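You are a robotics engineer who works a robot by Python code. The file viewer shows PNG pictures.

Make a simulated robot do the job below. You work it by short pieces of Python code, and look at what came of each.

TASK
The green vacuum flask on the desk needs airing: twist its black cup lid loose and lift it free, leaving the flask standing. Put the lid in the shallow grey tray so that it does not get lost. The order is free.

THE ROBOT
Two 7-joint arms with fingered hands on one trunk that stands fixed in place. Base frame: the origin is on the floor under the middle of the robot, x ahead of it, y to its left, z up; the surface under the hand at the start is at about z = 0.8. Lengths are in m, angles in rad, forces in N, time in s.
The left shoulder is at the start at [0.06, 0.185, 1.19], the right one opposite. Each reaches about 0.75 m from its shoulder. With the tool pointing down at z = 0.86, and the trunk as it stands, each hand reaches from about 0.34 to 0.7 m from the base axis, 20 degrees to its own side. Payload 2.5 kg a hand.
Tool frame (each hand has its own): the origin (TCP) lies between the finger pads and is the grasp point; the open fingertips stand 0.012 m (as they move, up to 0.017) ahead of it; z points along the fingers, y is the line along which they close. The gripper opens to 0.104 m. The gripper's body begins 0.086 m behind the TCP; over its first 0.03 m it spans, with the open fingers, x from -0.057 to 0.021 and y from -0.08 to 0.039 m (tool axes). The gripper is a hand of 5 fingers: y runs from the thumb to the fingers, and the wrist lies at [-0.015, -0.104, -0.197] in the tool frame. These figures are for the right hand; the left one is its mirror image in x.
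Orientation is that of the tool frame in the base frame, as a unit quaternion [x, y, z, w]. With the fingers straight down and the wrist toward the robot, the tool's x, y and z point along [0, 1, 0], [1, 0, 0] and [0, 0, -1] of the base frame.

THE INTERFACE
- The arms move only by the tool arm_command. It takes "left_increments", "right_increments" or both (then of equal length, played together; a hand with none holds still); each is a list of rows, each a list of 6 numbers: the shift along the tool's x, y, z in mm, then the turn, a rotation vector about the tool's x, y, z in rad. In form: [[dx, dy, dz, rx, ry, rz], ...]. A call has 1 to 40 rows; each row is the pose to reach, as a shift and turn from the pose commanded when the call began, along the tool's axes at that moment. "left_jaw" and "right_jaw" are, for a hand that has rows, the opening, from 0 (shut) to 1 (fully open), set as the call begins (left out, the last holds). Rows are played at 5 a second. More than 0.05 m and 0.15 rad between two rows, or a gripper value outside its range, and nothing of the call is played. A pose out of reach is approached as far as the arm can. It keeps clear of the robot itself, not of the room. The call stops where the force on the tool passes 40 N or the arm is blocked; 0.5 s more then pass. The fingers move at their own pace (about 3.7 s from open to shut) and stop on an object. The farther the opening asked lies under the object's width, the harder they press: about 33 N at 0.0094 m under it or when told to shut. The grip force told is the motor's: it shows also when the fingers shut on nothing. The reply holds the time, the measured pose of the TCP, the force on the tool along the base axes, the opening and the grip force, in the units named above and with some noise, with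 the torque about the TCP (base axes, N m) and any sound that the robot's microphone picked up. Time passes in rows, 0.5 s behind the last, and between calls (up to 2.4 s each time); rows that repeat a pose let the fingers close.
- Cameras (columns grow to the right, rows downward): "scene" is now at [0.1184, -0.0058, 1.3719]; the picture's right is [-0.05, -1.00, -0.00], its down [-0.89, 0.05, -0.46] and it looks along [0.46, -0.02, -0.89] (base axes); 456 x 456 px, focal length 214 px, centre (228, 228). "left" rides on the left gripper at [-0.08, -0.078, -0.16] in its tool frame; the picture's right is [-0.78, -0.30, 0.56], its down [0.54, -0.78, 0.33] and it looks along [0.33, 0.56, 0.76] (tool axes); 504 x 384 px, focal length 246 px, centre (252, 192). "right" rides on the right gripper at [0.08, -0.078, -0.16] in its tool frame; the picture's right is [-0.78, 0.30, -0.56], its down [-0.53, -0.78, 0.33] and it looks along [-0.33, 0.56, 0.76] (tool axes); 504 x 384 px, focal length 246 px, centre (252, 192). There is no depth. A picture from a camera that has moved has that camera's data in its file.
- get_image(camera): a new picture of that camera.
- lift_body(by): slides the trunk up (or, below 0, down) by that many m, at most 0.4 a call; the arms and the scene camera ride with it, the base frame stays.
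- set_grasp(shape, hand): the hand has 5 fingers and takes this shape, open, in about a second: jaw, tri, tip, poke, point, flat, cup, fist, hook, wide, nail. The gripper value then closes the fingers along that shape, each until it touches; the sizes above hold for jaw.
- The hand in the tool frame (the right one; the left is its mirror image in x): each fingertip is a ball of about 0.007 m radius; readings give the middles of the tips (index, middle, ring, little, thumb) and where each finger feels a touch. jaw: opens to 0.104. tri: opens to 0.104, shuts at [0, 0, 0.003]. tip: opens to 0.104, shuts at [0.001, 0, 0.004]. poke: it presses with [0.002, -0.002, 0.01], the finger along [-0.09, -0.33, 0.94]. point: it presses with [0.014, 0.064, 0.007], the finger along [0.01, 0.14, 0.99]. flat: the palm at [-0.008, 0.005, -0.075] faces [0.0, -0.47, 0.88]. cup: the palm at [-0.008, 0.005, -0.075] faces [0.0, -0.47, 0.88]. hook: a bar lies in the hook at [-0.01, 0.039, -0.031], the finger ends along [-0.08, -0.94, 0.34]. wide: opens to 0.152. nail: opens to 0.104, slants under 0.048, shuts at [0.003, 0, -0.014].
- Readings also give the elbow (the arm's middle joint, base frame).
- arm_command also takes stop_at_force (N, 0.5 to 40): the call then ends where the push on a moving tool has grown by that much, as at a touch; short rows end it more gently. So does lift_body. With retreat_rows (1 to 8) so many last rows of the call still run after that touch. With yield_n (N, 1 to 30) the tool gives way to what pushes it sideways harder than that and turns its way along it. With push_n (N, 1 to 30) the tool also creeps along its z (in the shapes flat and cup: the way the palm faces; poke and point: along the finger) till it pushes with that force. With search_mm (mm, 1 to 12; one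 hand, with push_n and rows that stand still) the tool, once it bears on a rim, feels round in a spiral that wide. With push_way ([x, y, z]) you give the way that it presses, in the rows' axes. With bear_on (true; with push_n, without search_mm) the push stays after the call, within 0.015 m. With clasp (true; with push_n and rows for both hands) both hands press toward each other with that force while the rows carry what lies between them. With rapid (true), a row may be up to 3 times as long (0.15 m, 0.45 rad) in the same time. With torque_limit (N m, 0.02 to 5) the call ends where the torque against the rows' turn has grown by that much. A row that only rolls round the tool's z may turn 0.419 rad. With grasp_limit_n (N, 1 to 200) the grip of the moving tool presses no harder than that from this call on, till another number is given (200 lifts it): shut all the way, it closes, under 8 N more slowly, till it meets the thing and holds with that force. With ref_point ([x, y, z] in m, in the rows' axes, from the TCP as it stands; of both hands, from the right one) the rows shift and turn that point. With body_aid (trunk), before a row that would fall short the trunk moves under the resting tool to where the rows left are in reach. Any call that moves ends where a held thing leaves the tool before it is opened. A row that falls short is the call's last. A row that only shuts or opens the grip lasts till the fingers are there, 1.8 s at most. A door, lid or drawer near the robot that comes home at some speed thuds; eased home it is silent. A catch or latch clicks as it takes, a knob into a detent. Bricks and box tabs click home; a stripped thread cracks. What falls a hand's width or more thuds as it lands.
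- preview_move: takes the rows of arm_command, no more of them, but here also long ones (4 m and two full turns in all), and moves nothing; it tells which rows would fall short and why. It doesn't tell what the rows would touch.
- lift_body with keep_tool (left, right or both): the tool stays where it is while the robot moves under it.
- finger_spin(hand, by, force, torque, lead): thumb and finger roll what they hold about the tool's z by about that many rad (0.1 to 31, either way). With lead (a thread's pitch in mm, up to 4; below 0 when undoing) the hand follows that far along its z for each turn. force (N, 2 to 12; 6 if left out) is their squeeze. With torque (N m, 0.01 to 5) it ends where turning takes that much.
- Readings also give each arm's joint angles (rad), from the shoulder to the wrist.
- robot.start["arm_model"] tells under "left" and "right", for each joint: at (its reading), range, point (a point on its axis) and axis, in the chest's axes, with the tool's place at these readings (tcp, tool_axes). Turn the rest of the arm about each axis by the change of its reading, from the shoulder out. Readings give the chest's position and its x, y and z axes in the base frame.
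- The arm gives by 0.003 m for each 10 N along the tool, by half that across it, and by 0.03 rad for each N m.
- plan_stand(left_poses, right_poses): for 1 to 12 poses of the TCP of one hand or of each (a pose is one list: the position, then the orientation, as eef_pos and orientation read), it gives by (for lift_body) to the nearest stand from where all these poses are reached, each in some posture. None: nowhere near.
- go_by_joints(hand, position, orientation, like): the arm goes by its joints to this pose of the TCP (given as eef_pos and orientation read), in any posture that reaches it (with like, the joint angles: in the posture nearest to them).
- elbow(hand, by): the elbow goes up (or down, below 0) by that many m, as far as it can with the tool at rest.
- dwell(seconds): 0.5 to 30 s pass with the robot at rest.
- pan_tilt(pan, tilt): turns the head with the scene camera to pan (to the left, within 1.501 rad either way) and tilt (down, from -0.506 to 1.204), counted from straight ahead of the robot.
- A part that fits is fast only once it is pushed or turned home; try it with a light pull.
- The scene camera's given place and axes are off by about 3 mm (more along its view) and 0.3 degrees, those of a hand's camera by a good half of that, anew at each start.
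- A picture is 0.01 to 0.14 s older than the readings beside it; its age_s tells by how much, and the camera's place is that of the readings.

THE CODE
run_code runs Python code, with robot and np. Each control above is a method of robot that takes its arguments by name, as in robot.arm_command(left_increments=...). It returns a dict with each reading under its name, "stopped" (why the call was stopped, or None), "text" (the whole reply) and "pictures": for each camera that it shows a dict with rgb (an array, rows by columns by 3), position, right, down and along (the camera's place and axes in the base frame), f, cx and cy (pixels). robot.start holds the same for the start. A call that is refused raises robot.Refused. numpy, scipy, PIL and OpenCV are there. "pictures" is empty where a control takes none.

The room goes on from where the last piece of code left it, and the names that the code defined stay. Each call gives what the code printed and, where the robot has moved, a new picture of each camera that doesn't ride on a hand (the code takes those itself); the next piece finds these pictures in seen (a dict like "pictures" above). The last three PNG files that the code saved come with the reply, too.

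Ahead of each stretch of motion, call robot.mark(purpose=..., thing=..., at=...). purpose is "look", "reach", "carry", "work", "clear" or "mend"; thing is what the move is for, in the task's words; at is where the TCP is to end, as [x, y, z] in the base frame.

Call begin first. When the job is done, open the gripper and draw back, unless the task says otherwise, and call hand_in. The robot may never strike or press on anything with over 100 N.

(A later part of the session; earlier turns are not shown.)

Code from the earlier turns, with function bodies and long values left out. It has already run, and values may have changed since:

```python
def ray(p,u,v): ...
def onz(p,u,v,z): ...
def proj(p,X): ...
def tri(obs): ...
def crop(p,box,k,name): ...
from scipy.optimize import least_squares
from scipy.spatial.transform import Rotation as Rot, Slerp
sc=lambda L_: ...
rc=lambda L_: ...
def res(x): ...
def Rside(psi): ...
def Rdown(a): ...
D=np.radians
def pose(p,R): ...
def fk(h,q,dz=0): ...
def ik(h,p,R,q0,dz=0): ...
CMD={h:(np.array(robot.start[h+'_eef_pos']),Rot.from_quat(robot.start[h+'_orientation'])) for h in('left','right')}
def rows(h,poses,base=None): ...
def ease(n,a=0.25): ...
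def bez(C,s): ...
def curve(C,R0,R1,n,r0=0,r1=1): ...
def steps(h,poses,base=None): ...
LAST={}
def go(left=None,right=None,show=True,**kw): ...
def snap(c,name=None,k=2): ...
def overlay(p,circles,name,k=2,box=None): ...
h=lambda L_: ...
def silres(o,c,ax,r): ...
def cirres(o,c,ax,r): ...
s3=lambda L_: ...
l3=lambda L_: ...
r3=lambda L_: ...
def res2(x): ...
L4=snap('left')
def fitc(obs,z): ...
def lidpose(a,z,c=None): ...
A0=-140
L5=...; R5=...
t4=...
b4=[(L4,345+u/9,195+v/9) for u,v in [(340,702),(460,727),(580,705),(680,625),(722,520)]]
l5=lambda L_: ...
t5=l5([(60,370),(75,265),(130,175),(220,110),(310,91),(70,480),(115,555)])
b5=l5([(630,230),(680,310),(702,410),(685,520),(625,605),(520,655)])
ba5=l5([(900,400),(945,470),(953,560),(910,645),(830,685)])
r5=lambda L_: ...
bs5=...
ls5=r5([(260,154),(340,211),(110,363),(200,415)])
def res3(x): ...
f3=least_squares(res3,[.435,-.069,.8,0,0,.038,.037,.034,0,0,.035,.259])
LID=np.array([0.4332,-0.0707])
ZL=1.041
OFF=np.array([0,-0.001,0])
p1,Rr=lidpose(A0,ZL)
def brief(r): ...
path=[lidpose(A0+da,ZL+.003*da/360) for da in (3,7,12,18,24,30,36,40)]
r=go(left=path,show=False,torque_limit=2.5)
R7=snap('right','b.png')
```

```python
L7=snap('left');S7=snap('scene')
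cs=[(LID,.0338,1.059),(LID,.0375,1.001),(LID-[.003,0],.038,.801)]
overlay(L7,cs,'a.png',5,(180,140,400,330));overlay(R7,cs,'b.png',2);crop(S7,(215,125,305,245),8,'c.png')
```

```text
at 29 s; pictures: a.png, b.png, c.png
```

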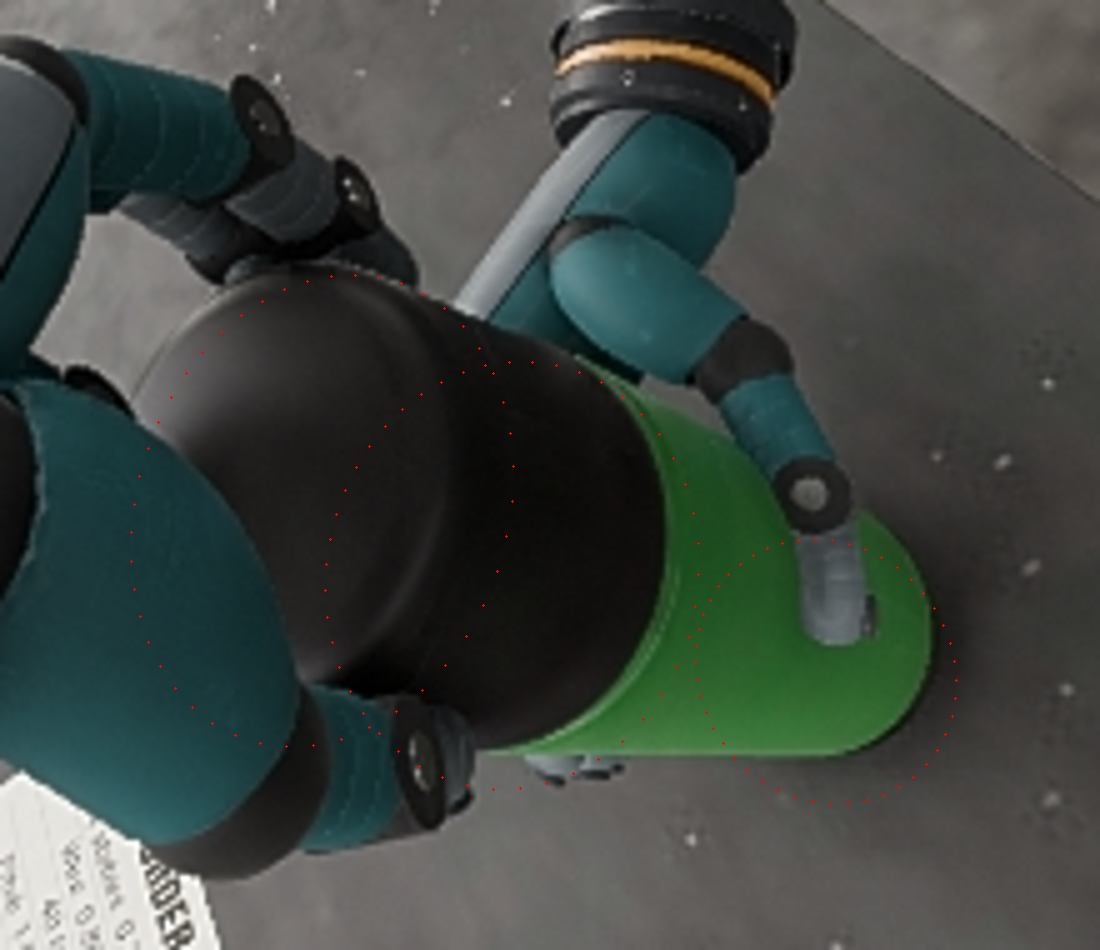

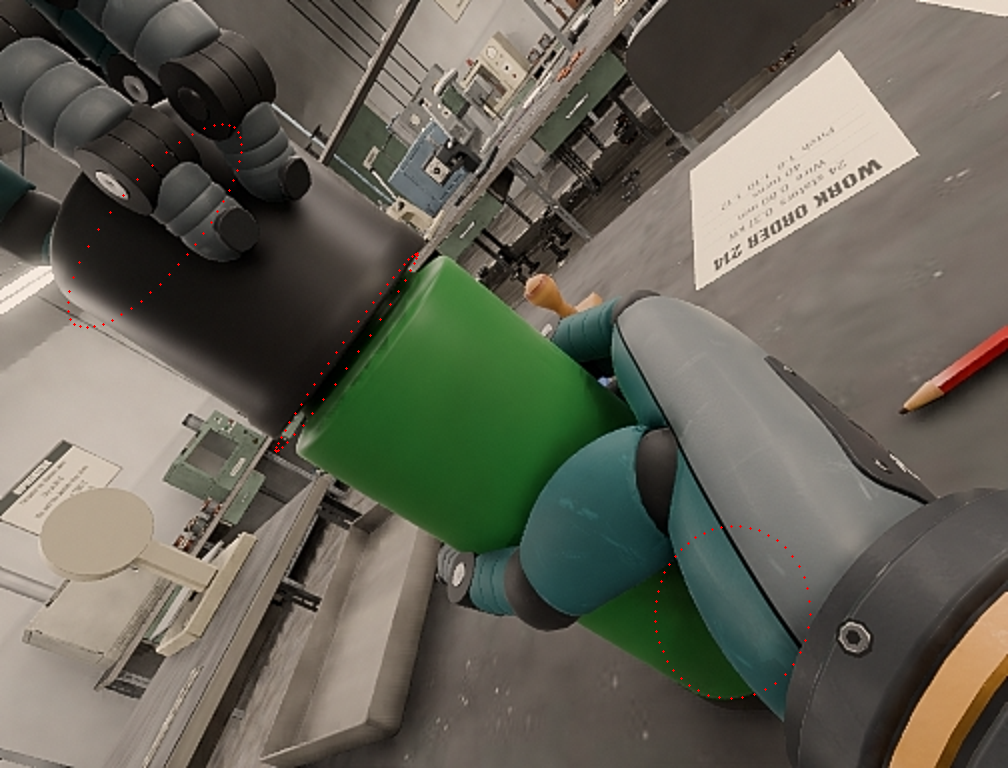

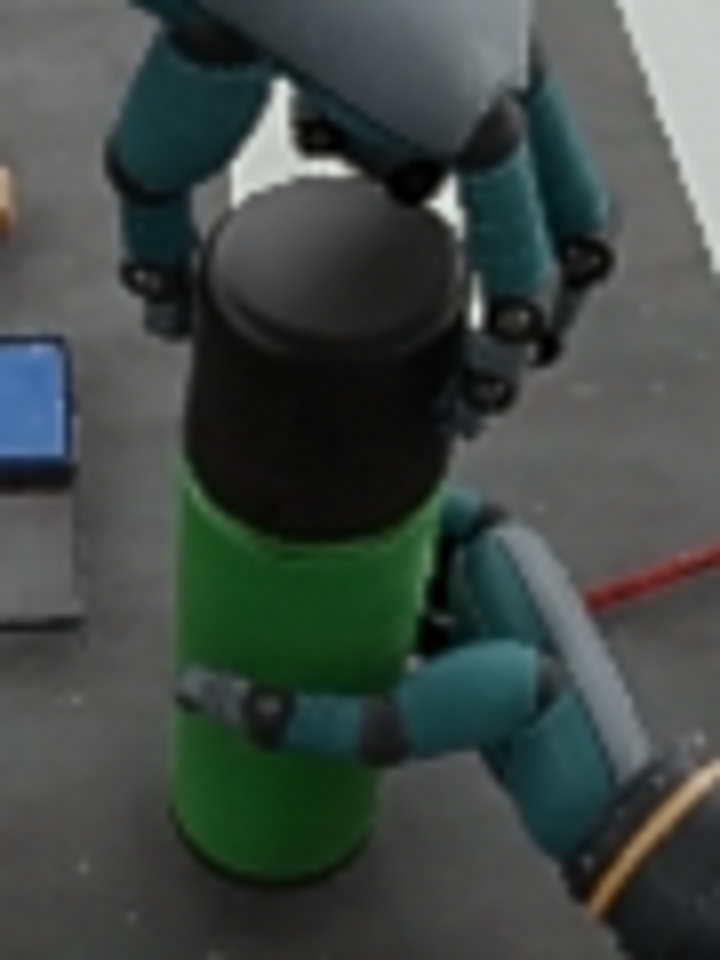

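```python
LID0=LID.copy();LID=np.array([0.4305,-0.0760])
path=[lidpose(-100+da,ZL+.003*(40+da)/360,LID0+(LID-LID0)*min(1,(i+1)/4)) for i,da in enumerate((4,9,14,19,24,28))]
r=go(left=path,show=False,torque_limit=1.5);brief(r)
R8=snap('right','b.png');L8=snap('left','a.png')
```

```text
stopped None
left_eef_pos [0.4314, -0.0767, 1.0429]
left_wrist_force [5.6, -4.7, 0.2]
left_ft_torque [0.04, -0.01, 0.05]
left_width 0.0535
left_fingertips [[-0.0044, 0.0413, 0.0035], [0.0151, 0.0378, 0.0033], [0.0254, -0.0049, -0.0662], [0.0375, -0.0064, -0.0712], [-0.0179, -0.037, 0.0034]]
left_touch [[-0.004, 0.0367, 0.0029], [0.0127, 0.0346, 0.0039], None, None, [-0.0162, -0.0321, 0.0023]]
right_eef_pos [0.4342, -0.0582, 0.9262]
right_orientation [0.563, 0.448, 0.555, -0.416]
right_wrist_force [-6.3, 5.4, -0.9]
right_ft_torque [-0.44, -0.45, -0.11]
right_width 0.0482
right_touch [[0.008, 0.0365, -0.023], [-0.0106, 0.0222, -0.001], [-0.0278, 0.0281, -0.0082], [-0.0459, 0.0327, -0.0408], [0.0001, -0.0375, -0.0303]]
['time_s: 30.2', "left joints allow a turn about the tool's z of: [1.396, -2.094]"]
a -71.94151247841432
at 30 s; pictures: scene, b.png, a.png
```

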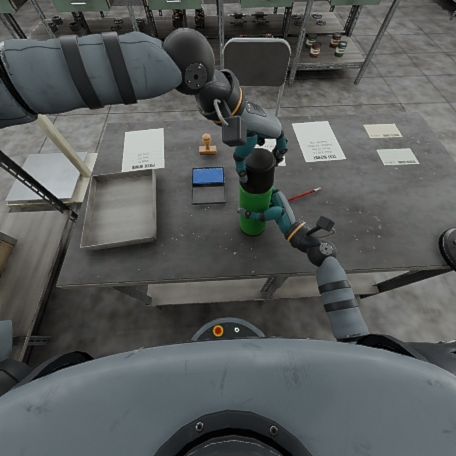

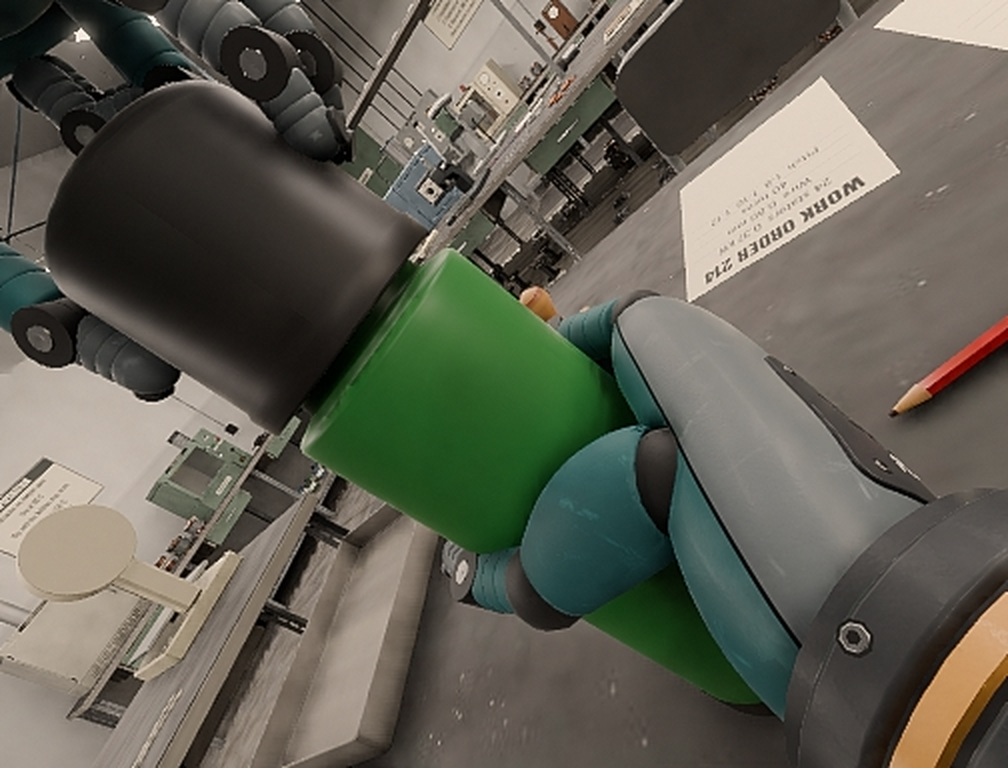

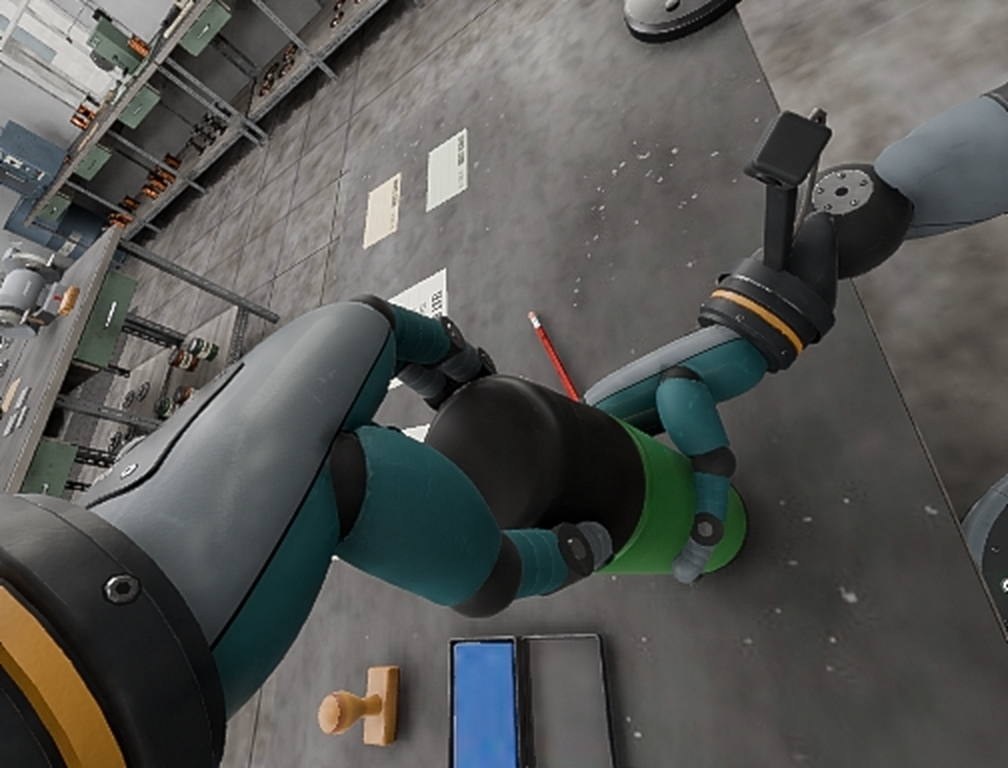

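```python
S8=snap('scene')
crop(L8,(200,170,400,310),5,'a.png');crop(R8,(10,20,410,370),3,'b.png');crop(S8,(215,135,305,245),9,'c.png')
```

```text
at 30 s; pictures: a.png, b.png, c.png
```

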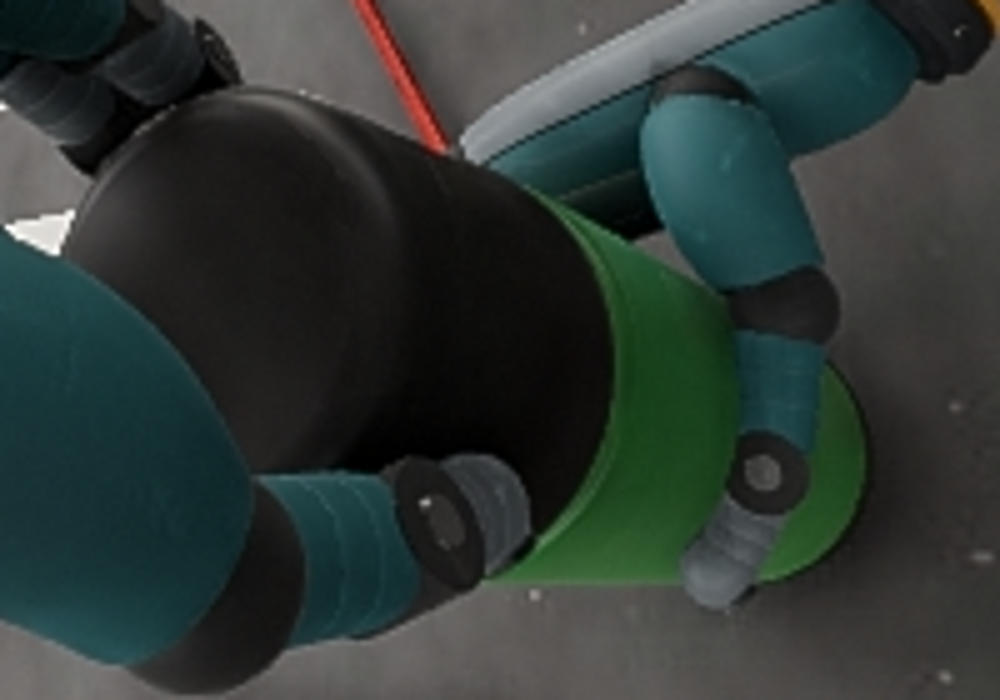

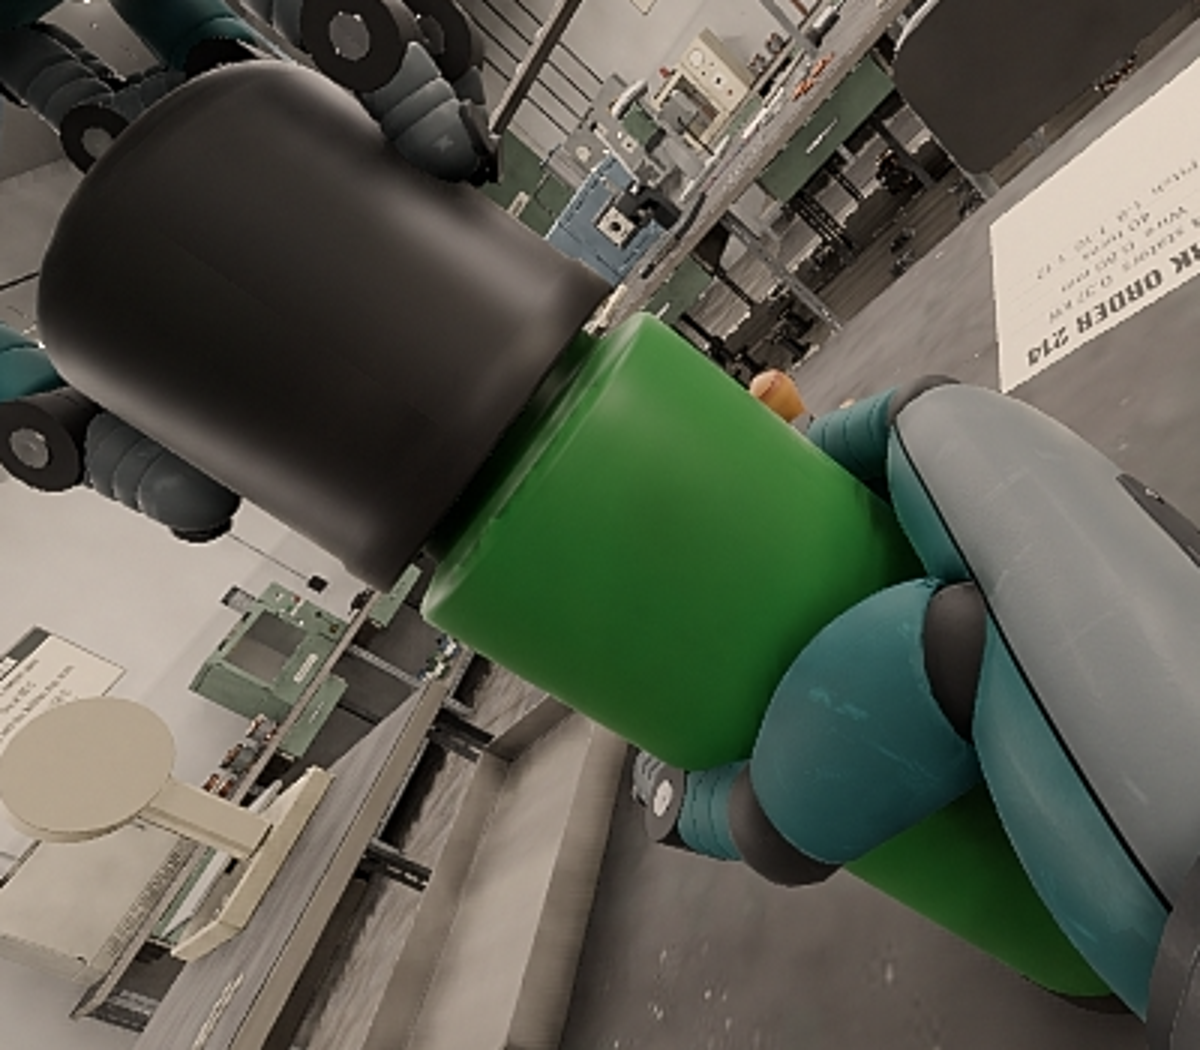

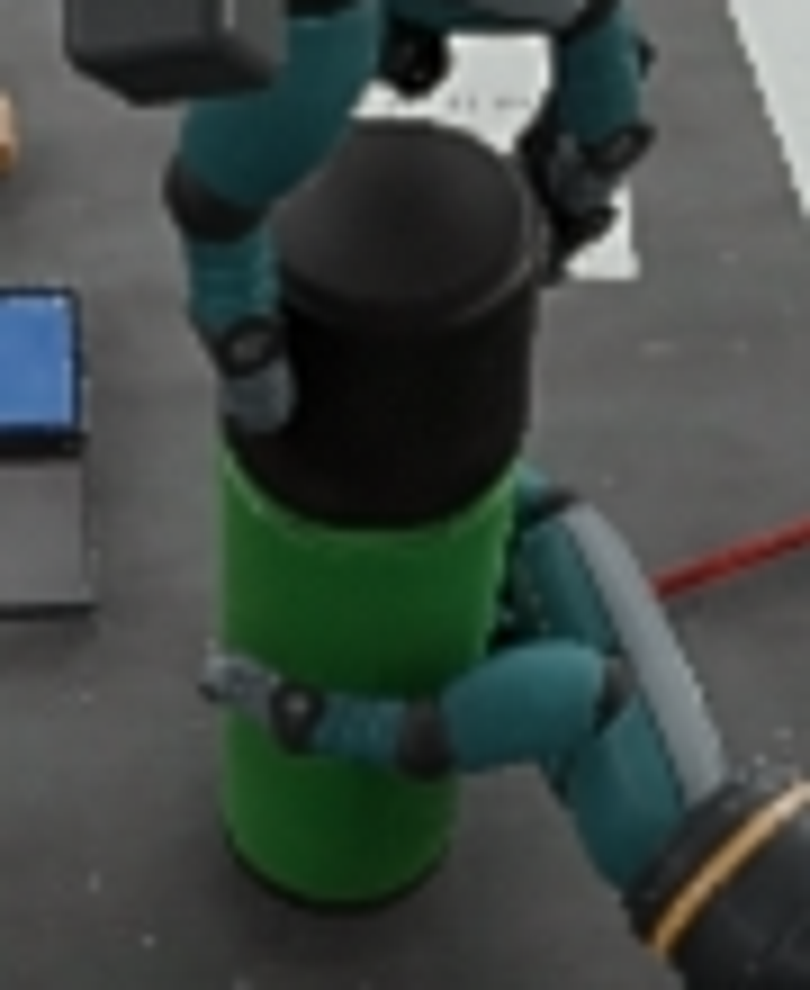

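```python
s8=lambda L_:[(S8,215+u/9-1.8,135+v/9-1.4) for u,v in L_]
l8=lambda L_:[(L8,200+u/5+1,170+v/5+.5) for u,v in L_]
r8=lambda L_:[(R8,10+u/3,20+v/3) for u,v in L_]
bodyS=s8([(217,480),(219,620),(220,790),(514,500),(493,630),(462,790)])+r8([(665,322),(745,387),(870,488),(450,636),(540,690),(620,736),(860,877),(1000,966)])+l8([(560,203),(690,278),(520,584),(670,584)])
baseC=s8([(222,835),(270,892),(340,912),(410,895),(447,850)])+l8([(850,385),(872,460),(855,525),(810,568)])
def res4(x):
    ax=np.array([x[3],x[4],1]);ax/=np.linalg.norm(ax);b=x[:3]
    return [silres(o,b,ax,.038) for o in bodyS]+[cirres(o,b,ax,.038) for o in baseC]
f4=least_squares(res4,[.43,-.08,.8,0,0]);print(f4.x,np.std(f4.fun),f4.x[:2]+.24*f4.x[3:5],f4.x[:2]+.115*f4.x[3:5])
```

```text
[ 0.4214 -0.089   0.8071  0.0422  0.0432] 0.0005985337202810596 [ 0.4315 -0.0786] [ 0.4262 -0.084 ]
at 30 s; pictures: none, as the robot has not moved
```

```python
def about(pose_,c,rv,shift=(0,0,0)):
    Q=Rot.from_rotvec(rv);return (c+Q.apply(pose_[0]-c)+np.array(shift),Q*pose_[1])
LID0=LID.copy();LID=np.array([0.4325,-0.0790]);OFF0=OFF.copy();OFF1=np.array([-.001,0,0])
n=8;pl=[];pr=[];z0=CMD['left'][0][2]
for i,s in enumerate(ease(n,0.2)):
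    k=min(1,(i+1)/5);OFF=OFF0+(OFF1-OFF0)*k
    pl.append(lidpose(-72+72*s,z0+.001*s,LID0+(LID-LID0)*k))
    pr.append(about(CMD['right'],np.array([.4315,-.0786,1.04]),np.array([.035,-.045,0])*k))
robot.mark(purpose='work',thing='black cup lid',at=[float(v) for v in pl[-1][0]])
print(steps('left',pl))
try:
    r=go(left=pl,right=pr,show=False);brief(r)
    R9=snap('right','b.png');L9=snap('left','a.png')
except robot.Refused as e: print(e)
```

```text
(np.float64(0.0006559203222340337), 0.19634954084936213)
stopped None
left_eef_pos [0.4307, -0.0789, 1.0427]
left_wrist_force [2.0, -4.9, -1.6]
left_ft_torque [-0.02, 0.19, -0.12]
left_width 0.0541
left_fingertips [[-0.0088, 0.0388, 0.0037], [0.0087, 0.0417, 0.0043], [0.0254, -0.0049, -0.0662], [0.0375, -0.0064, -0.0712], [-0.0007, -0.0379, 0.0023]]
left_touch [[-0.0086, 0.0356, 0.0041], [0.0092, 0.037, 0.0045], None, None, [-0.0002, -0.0344, 0.0032]]
right_eef_pos [0.4401, -0.053, 0.9271]
right_orientation [0.546, 0.447, 0.573, -0.416]
right_wrist_force [-2.9, 4.4, 1.2]
right_ft_torque [-0.46, -0.28, -0.04]
right_width 0.0479
right_touch [[0.0077, 0.0362, -0.0225], [-0.0104, 0.0214, -0.002], [-0.0279, 0.0264, -0.0078], [-0.0462, 0.0328, -0.0394], [0.0, -0.0366, -0.0302]]
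['time_s: 32.4', "left joints allow a turn about the tool's z of: [2.618, -0.873]", "right joints allow a turn about the tool's z of: [0.0, -1.745]"]
a -0.16408528119503973
at 32 s; pictures: scene, b.png, a.png
```

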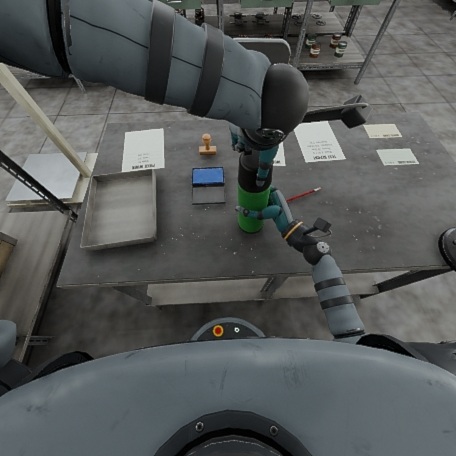

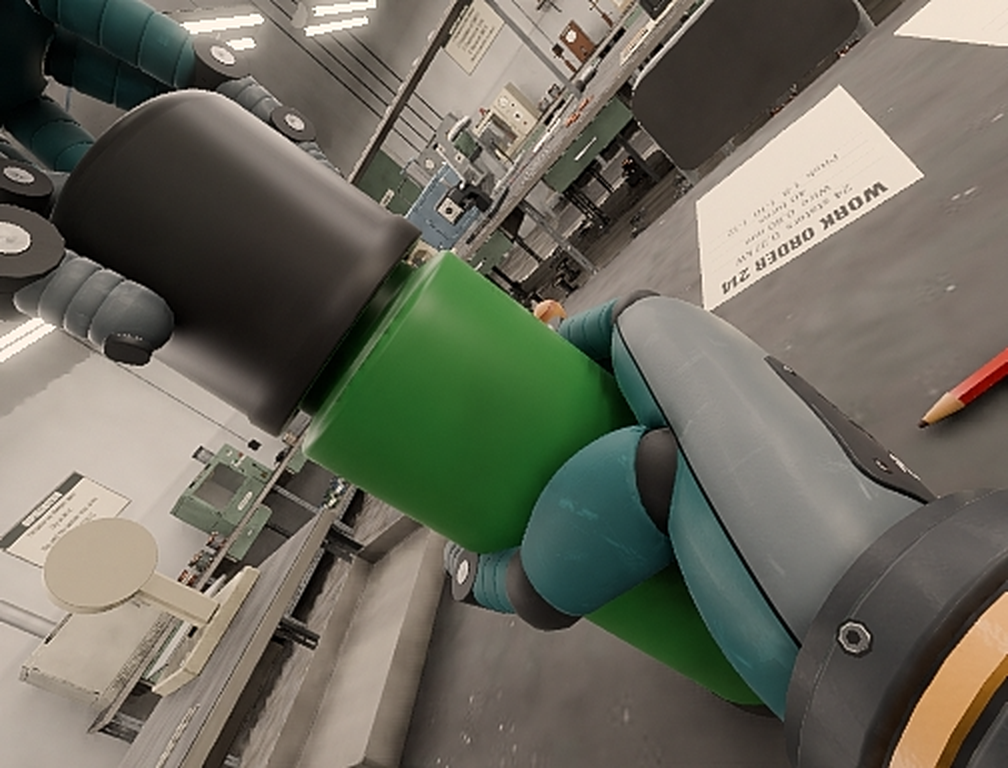

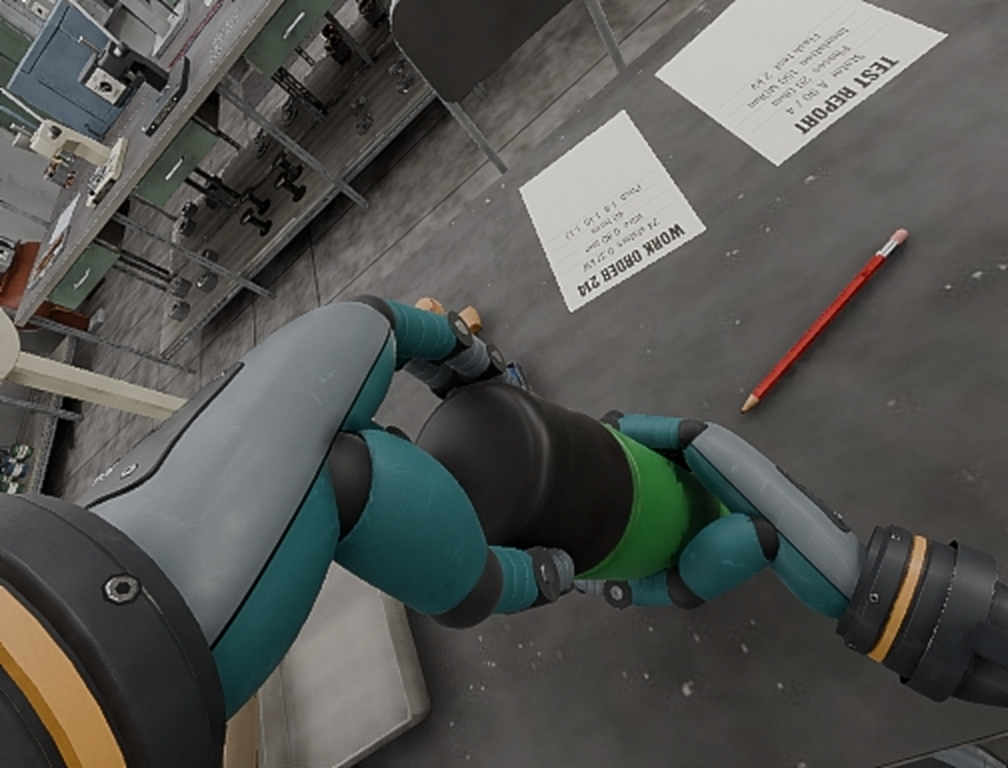

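```python
OFF0=OFF.copy();OFF1=np.array([.003,.0005,0]);z0=CMD['left'][0][2]
for aend in (70,65,60,55,50,45):
    pl=[]
    for i,s in enumerate(ease(8,0.2)):
        OFF=OFF0+(OFF1-OFF0)*min(1,(i+1)/3);pl.append(lidpose(aend*s,z0+.001*s))
    pv=robot.preview_move(left_increments=rows('left',pl+[lidpose(aend,z0+.08)]))['text'];print(aend,pv.split('\n')[0])
    if 'every row is in reach' in pv: break
r=go(left=pl,show=False);brief(r)
R10=snap('right','b.png');L10=snap('left','a.png')
```

```text
70 left hand would fall short: row 9 (row 9: the arm would meet the robot's body; short by 0.079 m and 0.017 rad; the last pose is in reach with the trunk moved by 0.1 m; with body_aid the robot looks for a place from which the rows are in reach)
65 left hand would fall short: row 9 (row 9: the arm would meet the robot's body; short by 0.039 m and 0.0 rad; the last pose is in reach with the trunk moved by 0.05 m; with body_aid the robot looks for a place from which the rows are in reach)
60 every row is in reach
stopped None
left_eef_pos [0.4351, -0.0822, 1.042]
left_wrist_force [3.7, -3.0, 0.2]
left_ft_torque [-0.31, 0.19, -0.1]
left_width 0.0537
left_fingertips [[-0.0082, 0.0382, 0.0039], [0.0093, 0.0401, 0.0043], [0.0254, -0.0049, -0.0662], [0.0375, -0.0064, -0.0712], [0.0001, -0.0388, 0.0034]]
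left_touch [[-0.0086, 0.0347, 0.0041], [0.009, 0.036, 0.0043], None, None, [0.001, -0.0348, 0.0031]]
right_eef_pos [0.4406, -0.0533, 0.9271]
right_orientation [0.541, 0.445, 0.579, -0.417]
right_wrist_force [-4.5, 5.0, -3.1]
right_ft_torque [-0.07, -0.63, -0.03]
right_width 0.048
right_touch [[0.0079, 0.0358, -0.0233], [-0.0096, 0.0218, -0.0021], None, [-0.0472, 0.0336, -0.0387], [-0.0004, -0.0373, -0.0304]]
['time_s: 34.5', "left joints allow a turn about the tool's z of: [3.665, 0.0]"]
a 59.72836294176514
at 34 s; pictures: scene, b.png, a.png
```

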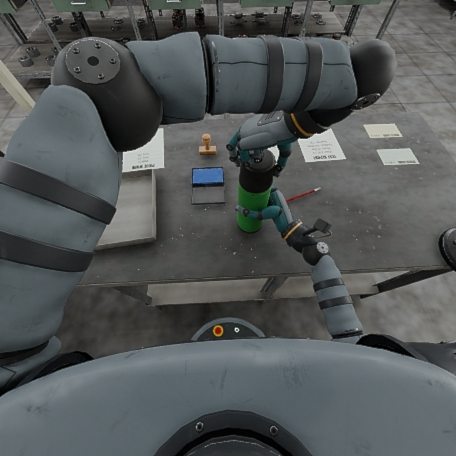

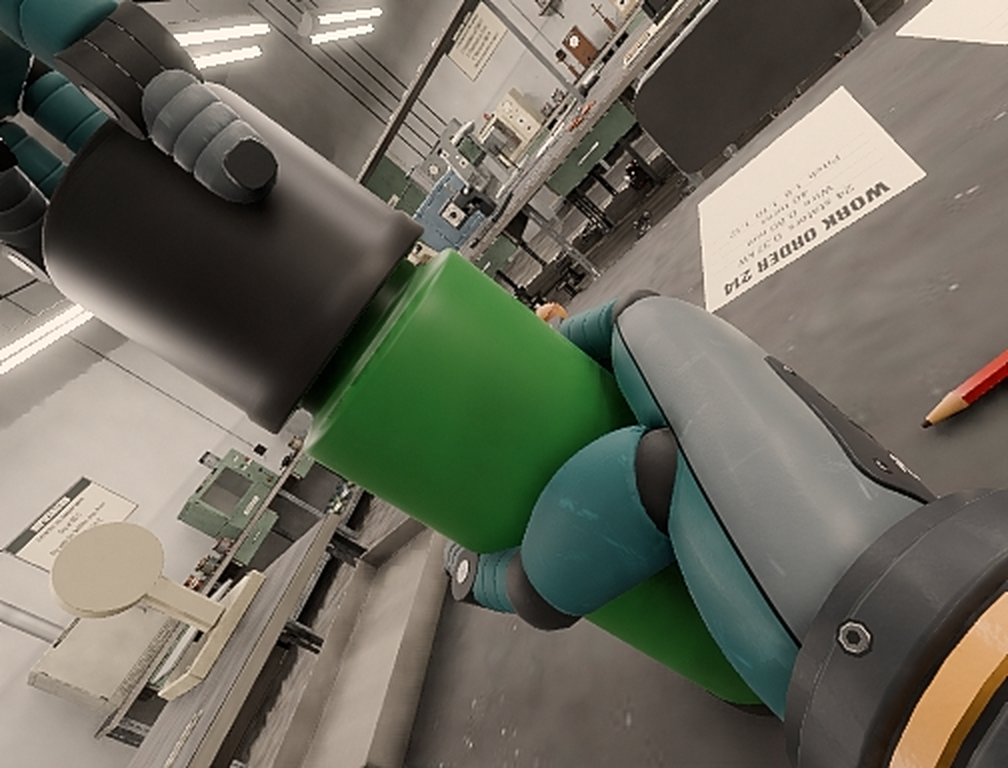

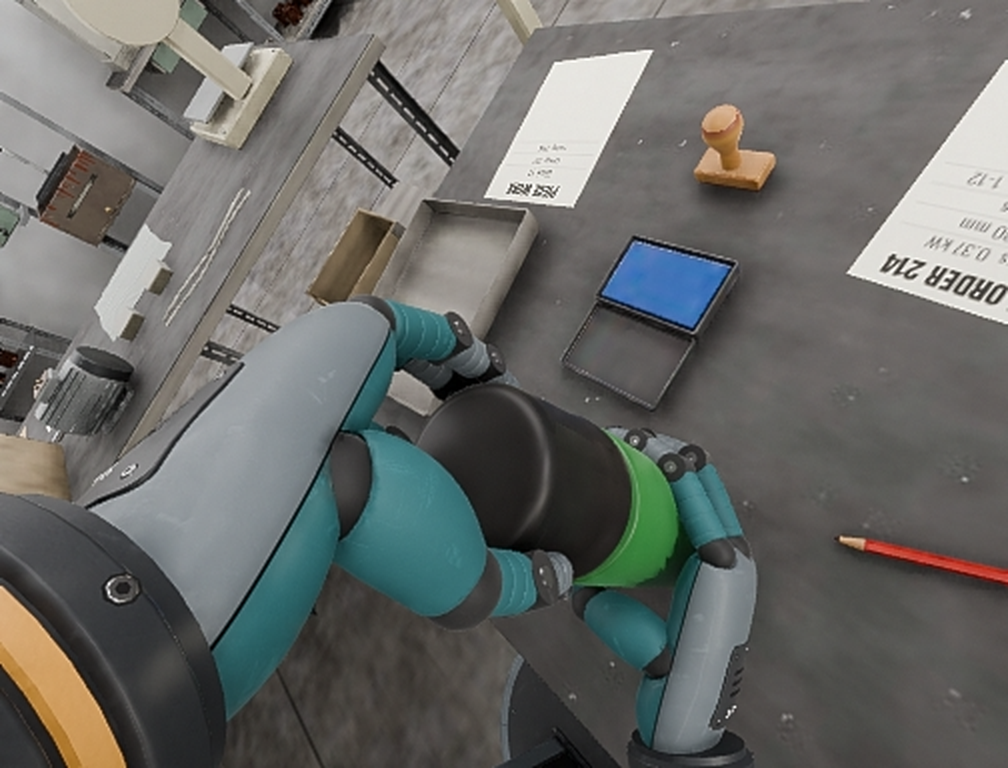

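```python
z0=CMD['left'][0][2];LID0=LID.copy();LID=LID+[.004,-.003]
pl=[lidpose(60,z0+d,LID0+(LID-LID0)*min(1,(i+1)/2)) for i,d in enumerate([.001,.003,.005,.007,.009,.012])]
robot.mark(purpose='work',thing='black cup lid',at=[float(v) for v in pl[-1][0]])
r=go(left=pl,show=False,stop_at_force=8);brief(r)
R11=snap('right','b.png')
```

```text
stopped stopped in row 6 (left hand): the force on the tool changed by as much as was asked; the commanded pose now lies on the row's line, as far along as the tool got
left_eef_pos [0.4377, -0.0841, 1.0462]
left_wrist_force [0.3, -1.5, -1.6]
left_ft_torque [-0.14, 0.1, -0.02]
left_width 0.0537
left_fingertips [[-0.0082, 0.0382, 0.0039], [0.0103, 0.0401, 0.0033], [0.0254, -0.0049, -0.0662], [0.0375, -0.0064, -0.0712], [0.001, -0.0387, 0.0027]]
left_touch [[-0.0067, 0.0348, 0.0039], [0.0094, 0.0358, 0.0041], None, None, [0.0007, -0.0356, 0.0028]]
right_eef_pos [0.4406, -0.0556, 0.9312]
right_orientation [0.54, 0.444, 0.582, -0.416]
right_wrist_force [-0.6, 1.3, -2.6]
right_ft_torque [-0.03, -0.2, -0.01]
right_width 0.048
right_touch [[0.0078, 0.0372, -0.0246], [-0.0102, 0.0231, -0.0018], [-0.0281, 0.0275, -0.0081], [-0.0465, 0.0321, -0.0393], [-0.0001, -0.037, -0.0298]]
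['time_s: 36.3', "left joints allow a turn about the tool's z of: [3.491, 0.0]", "stopped in row 6 (left hand): the force on the tool changed by as much as was asked; the commanded pose now lies on the row's line, as far along as the tool got"]
a 59.731433418774735
at 36 s; pictures: scene, b.png
```

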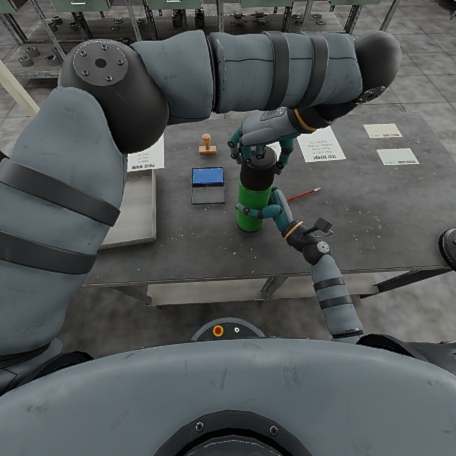

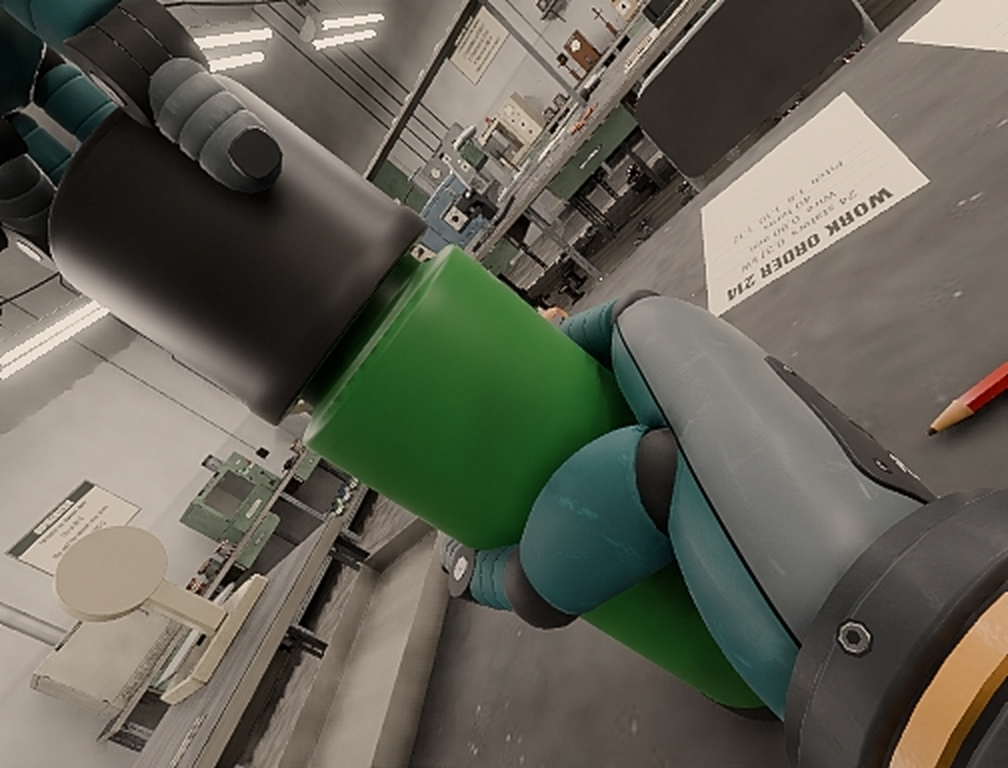

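```python
from scipy.ndimage import map_coordinates
def fit_flask(pics,x0,name=None):
    x=np.array(x0,float)
    for it,W in enumerate((10,6,4,3)):
        ax=np.array([x[3],x[4],1]);ax/=np.linalg.norm(ax);obs=[];raw=[]
        for ip,(p,du,dv) in enumerate(pics):
            im=p['rgb'].astype(float);G=(im[...,1]-(im[...,0]+im[...,2])/2)/(im.sum(-1)/3+15)
            for t in np.linspace(.02,.18,33):
                c=x[:3]+ax*t;v=p['position']-c;v-=ax*(v@ax);d=np.linalg.norm(v);v/=d;w=np.cross(ax,v)
                if d<.06: continue
                for sg in(-1,1):
                    X=c+.038*(v*.038/d+sg*w*np.sqrt(1-(.038/d)**2))
                    u=proj(p,X)[0];tt=proj(p,X+ax*.005)[0]-u;n=np.array([-tt[1],tt[0]]);n/=np.linalg.norm(n)
                    if n@(u-proj(p,c)[0])<0:n=-n
                    s=np.arange(-W,W+.01,.25);U=u-[du,dv]+s[:,None]*n
                    g=map_coordinates(G,[U[:,1]-.5,U[:,0]-.5],order=1)
                    b=map_coordinates(im[...,2]/(im[...,1]+1),[U[:,1]-.5,U[:,0]-.5],order=1)
                    if g[0]>.3 and b[0]<.7 and g[-1]<.1:
                        k=np.argmax(g<.16);obs.append((p,U[k,0]+du,U[k,1]+dv));raw.append(ip)
        def rr(y):
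            ax=np.array([y[2],y[3],1]);ax/=np.linalg.norm(ax);return [silres(o,np.array([y[0],y[1],x[2]]),ax,.038) for o in obs]
        s=least_squares(rr,x[[0,1,3,4]],loss='cauchy',f_scale=.0007);x[[0,1,3,4]]=s.x
    print('base,tilt',x,'n',np.bincount(raw),'med',np.median(abs(s.fun)),'lid',x[:2]+.24*x[3:5])
    return x
def allpics(): return [(snap('scene'),-1.8,-1.4),(snap('right'),0,0),(snap('left'),1,.5)]
fit_flask([(S8,-1.8,-1.4),(R8,0,0),(L8,1,.5)],[.425,-.085,.805,.02,.02])
X=fit_flask(allpics(),[.433,-.078,.805,0,0])
r=LAST['r'];print(CMD['right'][0],r['right_eef_pos'])
```

```text
base,tilt [ 0.4225 -0.0876  0.805   0.0312  0.0331] n [30 31 27] med 0.00048559077230743083 lid [ 0.43   -0.0797]
base,tilt [ 0.433  -0.0827  0.805   0.009   0.0105] n [30 30 32] med 0.0006429183541552114 lid [ 0.4351 -0.0801]
[ 0.4422 -0.0568  0.9282] [0.4406, -0.0556, 0.9312]
at 36 s; pictures: none, as the robot has not moved
```

```python
def rows(h,poses,base=None):
    p0,R0=base or CMD[h];out=[];prev=np.zeros(3)
    for p,R in poses:
        v=(R0.inv()*R).as_rotvec();n=np.linalg.norm(v)
        if n>1:
            w=v*(n-2*np.pi)/n
            if np.linalg.norm(w-prev)<np.linalg.norm(v-prev): v=w
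        prev=v;out.append([float(a) for a in np.r_[R0.inv().apply(p-p0)*1000,v]])
    return out
r=LAST['r']
CMD['right']=(CMD['right'][0]+[0,0,.003],CMD['right'][1])
CMD['left']=(CMD['left'][0]+[0,0.0005,.002],Rdown(D(60)))
LID=np.array([0.4362,-0.0815]);OFF=np.array([.001,0,0]);ZL=1.045
for A1 in(-140,-135,-130,-120):
    pl=[lidpose(60+(A1-60)*s,ZL) for s in ease(12,.2)]
    pv=robot.preview_move(left_increments=rows('left',pl))['text'];print(A1,pv.split('\n')[0])
    if 'every row is in reach' in pv: break
robot.mark(purpose='work',thing='black cup lid',at=[float(v) for v in pl[-1][0]])
pL,pR=CMD['left'],CMD['right'];e=lidpose(60,ZL)
r=go(left=[(pL[0]+(e[0]-pL[0])*k,e[1]) for k in(.4,.8,1)],right=[(pR[0]-[0,0,.004*k],pR[1]) for k in(.4,.8,1)],left_jaw=0.88,show=False);brief(r)
if not r['stopped'] and not r.get('left_touch') and r['left_width']>.078:
    r=go(left=pl,show=False);brief(r)
    X=fit_flask(allpics(),[.433,-.082,.801,0,0])
L12=snap('left','a.png');R12=snap('right','b.png')
```

```text
-140 every row is in reach
stopped None
left_eef_pos [0.4357, -0.0812, 1.0451]
left_wrist_force [-0.5, 0.7, 0.5]
left_ft_torque [0.01, -0.08, -0.02]
left_width 0.0921
left_fingertips [[-0.0091, 0.052, 0.0034], [0.0091, 0.055, 0.0053], [0.024, -0.0062, -0.0607], [0.0371, -0.0076, -0.0662], [0.0009, -0.0567, 0.0019]]
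left_touch None
right_eef_pos [0.441, -0.057, 0.9264]
right_orientation [0.542, 0.443, 0.58, -0.417]
right_wrist_force [-0.1, -0.6, -1.5]
right_ft_torque [0.08, -0.06, 0.0]
right_width 0.048
right_touch [[0.0073, 0.0368, -0.0244], [-0.0099, 0.0235, -0.0009], [-0.0282, 0.0274, -0.0077], [-0.0466, 0.0317, -0.0385], [0.0002, -0.0368, -0.03]]
['time_s: 37.4', "left joints allow a turn about the tool's z of: [3.491, 0.0]", "right joints allow a turn about the tool's z of: [0.175, -1.745]"]
a 60.34375461973715
stopped None
left_eef_pos [0.4367, -0.0805, 1.0459]
left_wrist_force [-0.4, -0.7, 0.5]
left_ft_torque [0.01, 0.0, 0.0]
left_width 0.0936
left_fingertips [[-0.0073, 0.053, 0.0041], [0.0092, 0.0523, 0.0047], [0.0248, -0.0073, -0.055], [0.0359, -0.0087, -0.0622], [-0.0003, -0.054, 0.0029]]
left_touch None
right_eef_pos [0.4405, -0.0567, 0.9261]
right_orientation [0.543, 0.442, 0.58, -0.417]
right_wrist_force [-0.1, 0.6, -3.8]
right_ft_torque [0.14, -0.02, -0.01]
right_width 0.0483
right_touch [[0.0072, 0.0364, -0.0238], [-0.0098, 0.0229, -0.0012], [-0.0264, 0.0285, -0.0081], [-0.0463, 0.0334, -0.0391], [0.0003, -0.0373, -0.0301]]
['time_s: 40.3', "left joints allow a turn about the tool's z of: [0.175, -3.316]"]
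a -140.05485194978692
base,tilt [ 0.4347 -0.0813  0.801  -0.0001 -0.003 ] n [29 29 30] med 0.0006365136425683406 lid [ 0.4347 -0.082 ]
at 40 s; pictures: scene, a.png, b.png
```

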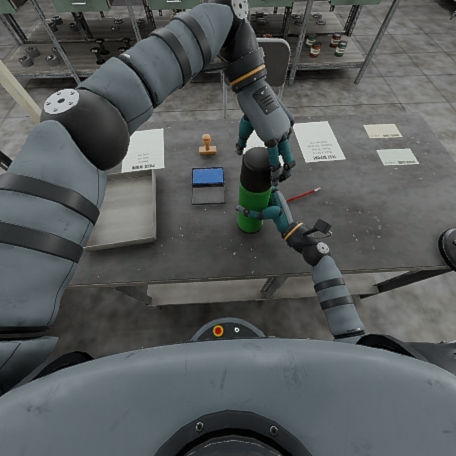

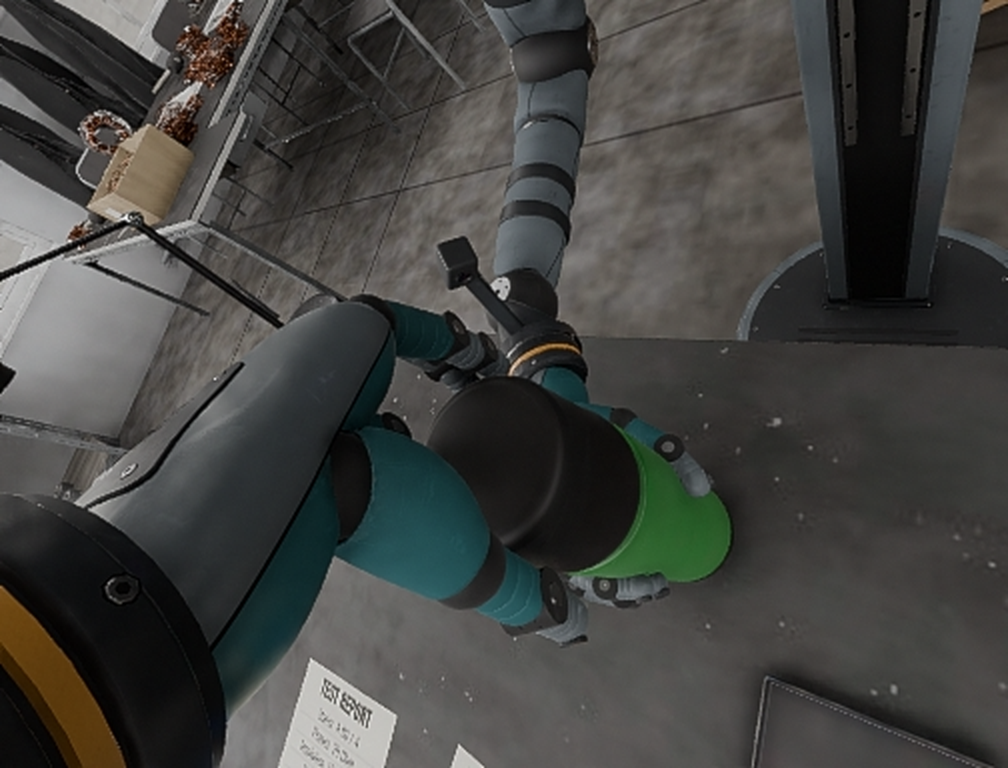

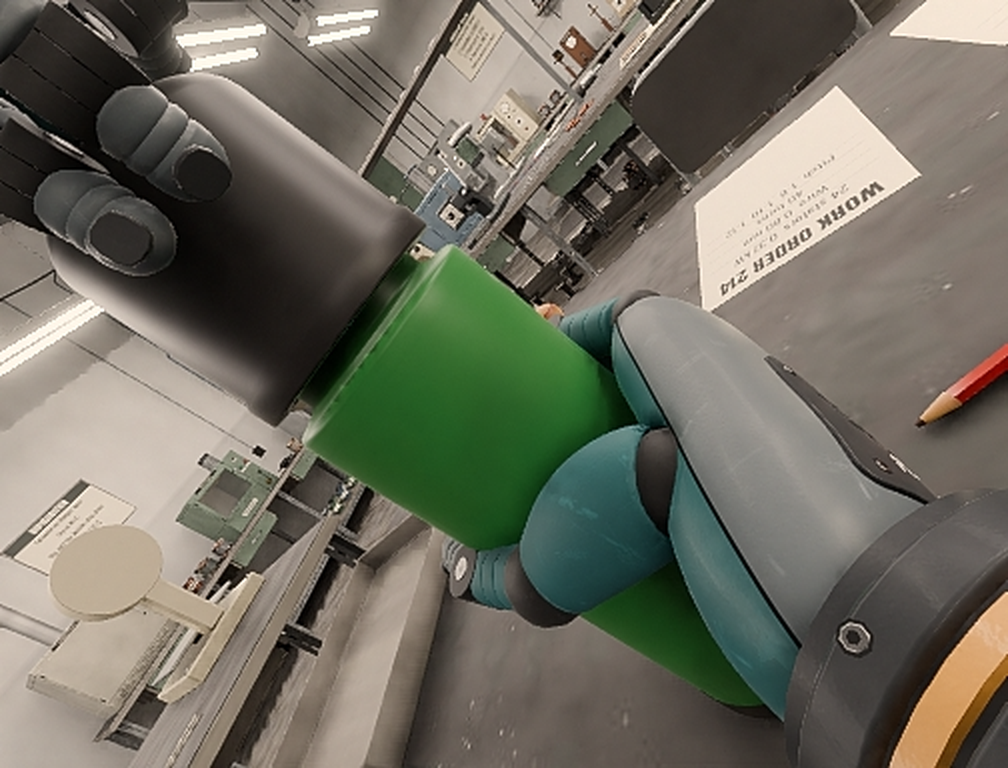

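```python
LID=np.array([0.4352,-0.0815]);ZL=1.043;pR=CMD['right']
robot.mark(purpose='work',thing='black cup lid',at=[*map(float,LID),ZL+.003])
r=go(left=[lidpose(A1,ZL)],right=[(pR[0]-[0,0,.0015],pR[1])],left_jaw=0.0,show=False);print(r['left_width'],r['left_grip_force'],r.get('left_touch'),r['left_wrist_force'],r['right_wrist_force'])
if r['left_grip_force']<20:
    r=go(left=[lidpose(A1,ZL)],left_jaw=0.0,show=False);print(r['left_width'],r['left_grip_force'],r.get('left_touch'),r['left_wrist_force'],r['right_wrist_force'])
if r['left_grip_force']>20 and np.linalg.norm(r['left_wrist_force'])<6:
    pl=[lidpose(A1+(55-A1)*s,ZL+.0035*s) for s in ease(16,.2)]
    r=go(left=pl,show=False,torque_limit=1.0);brief(r)
L13=snap('left','a.png');R13=snap('right','b.png')
```

```text
0.0815 0.1 None [0.0, 0.1, -1.1] [-0.1, -0.4, -0.8]
0.0723 0.1 [[-0.0059, 0.0371, 0.004], [0.0075, 0.0378, 0.0037], None, None, [0.0005, -0.0351, 0.0022]] [-1.5, -0.6, 0.2] [0.2, -0.8, 1.5]
at 42 s; pictures: scene, a.png, b.png
```

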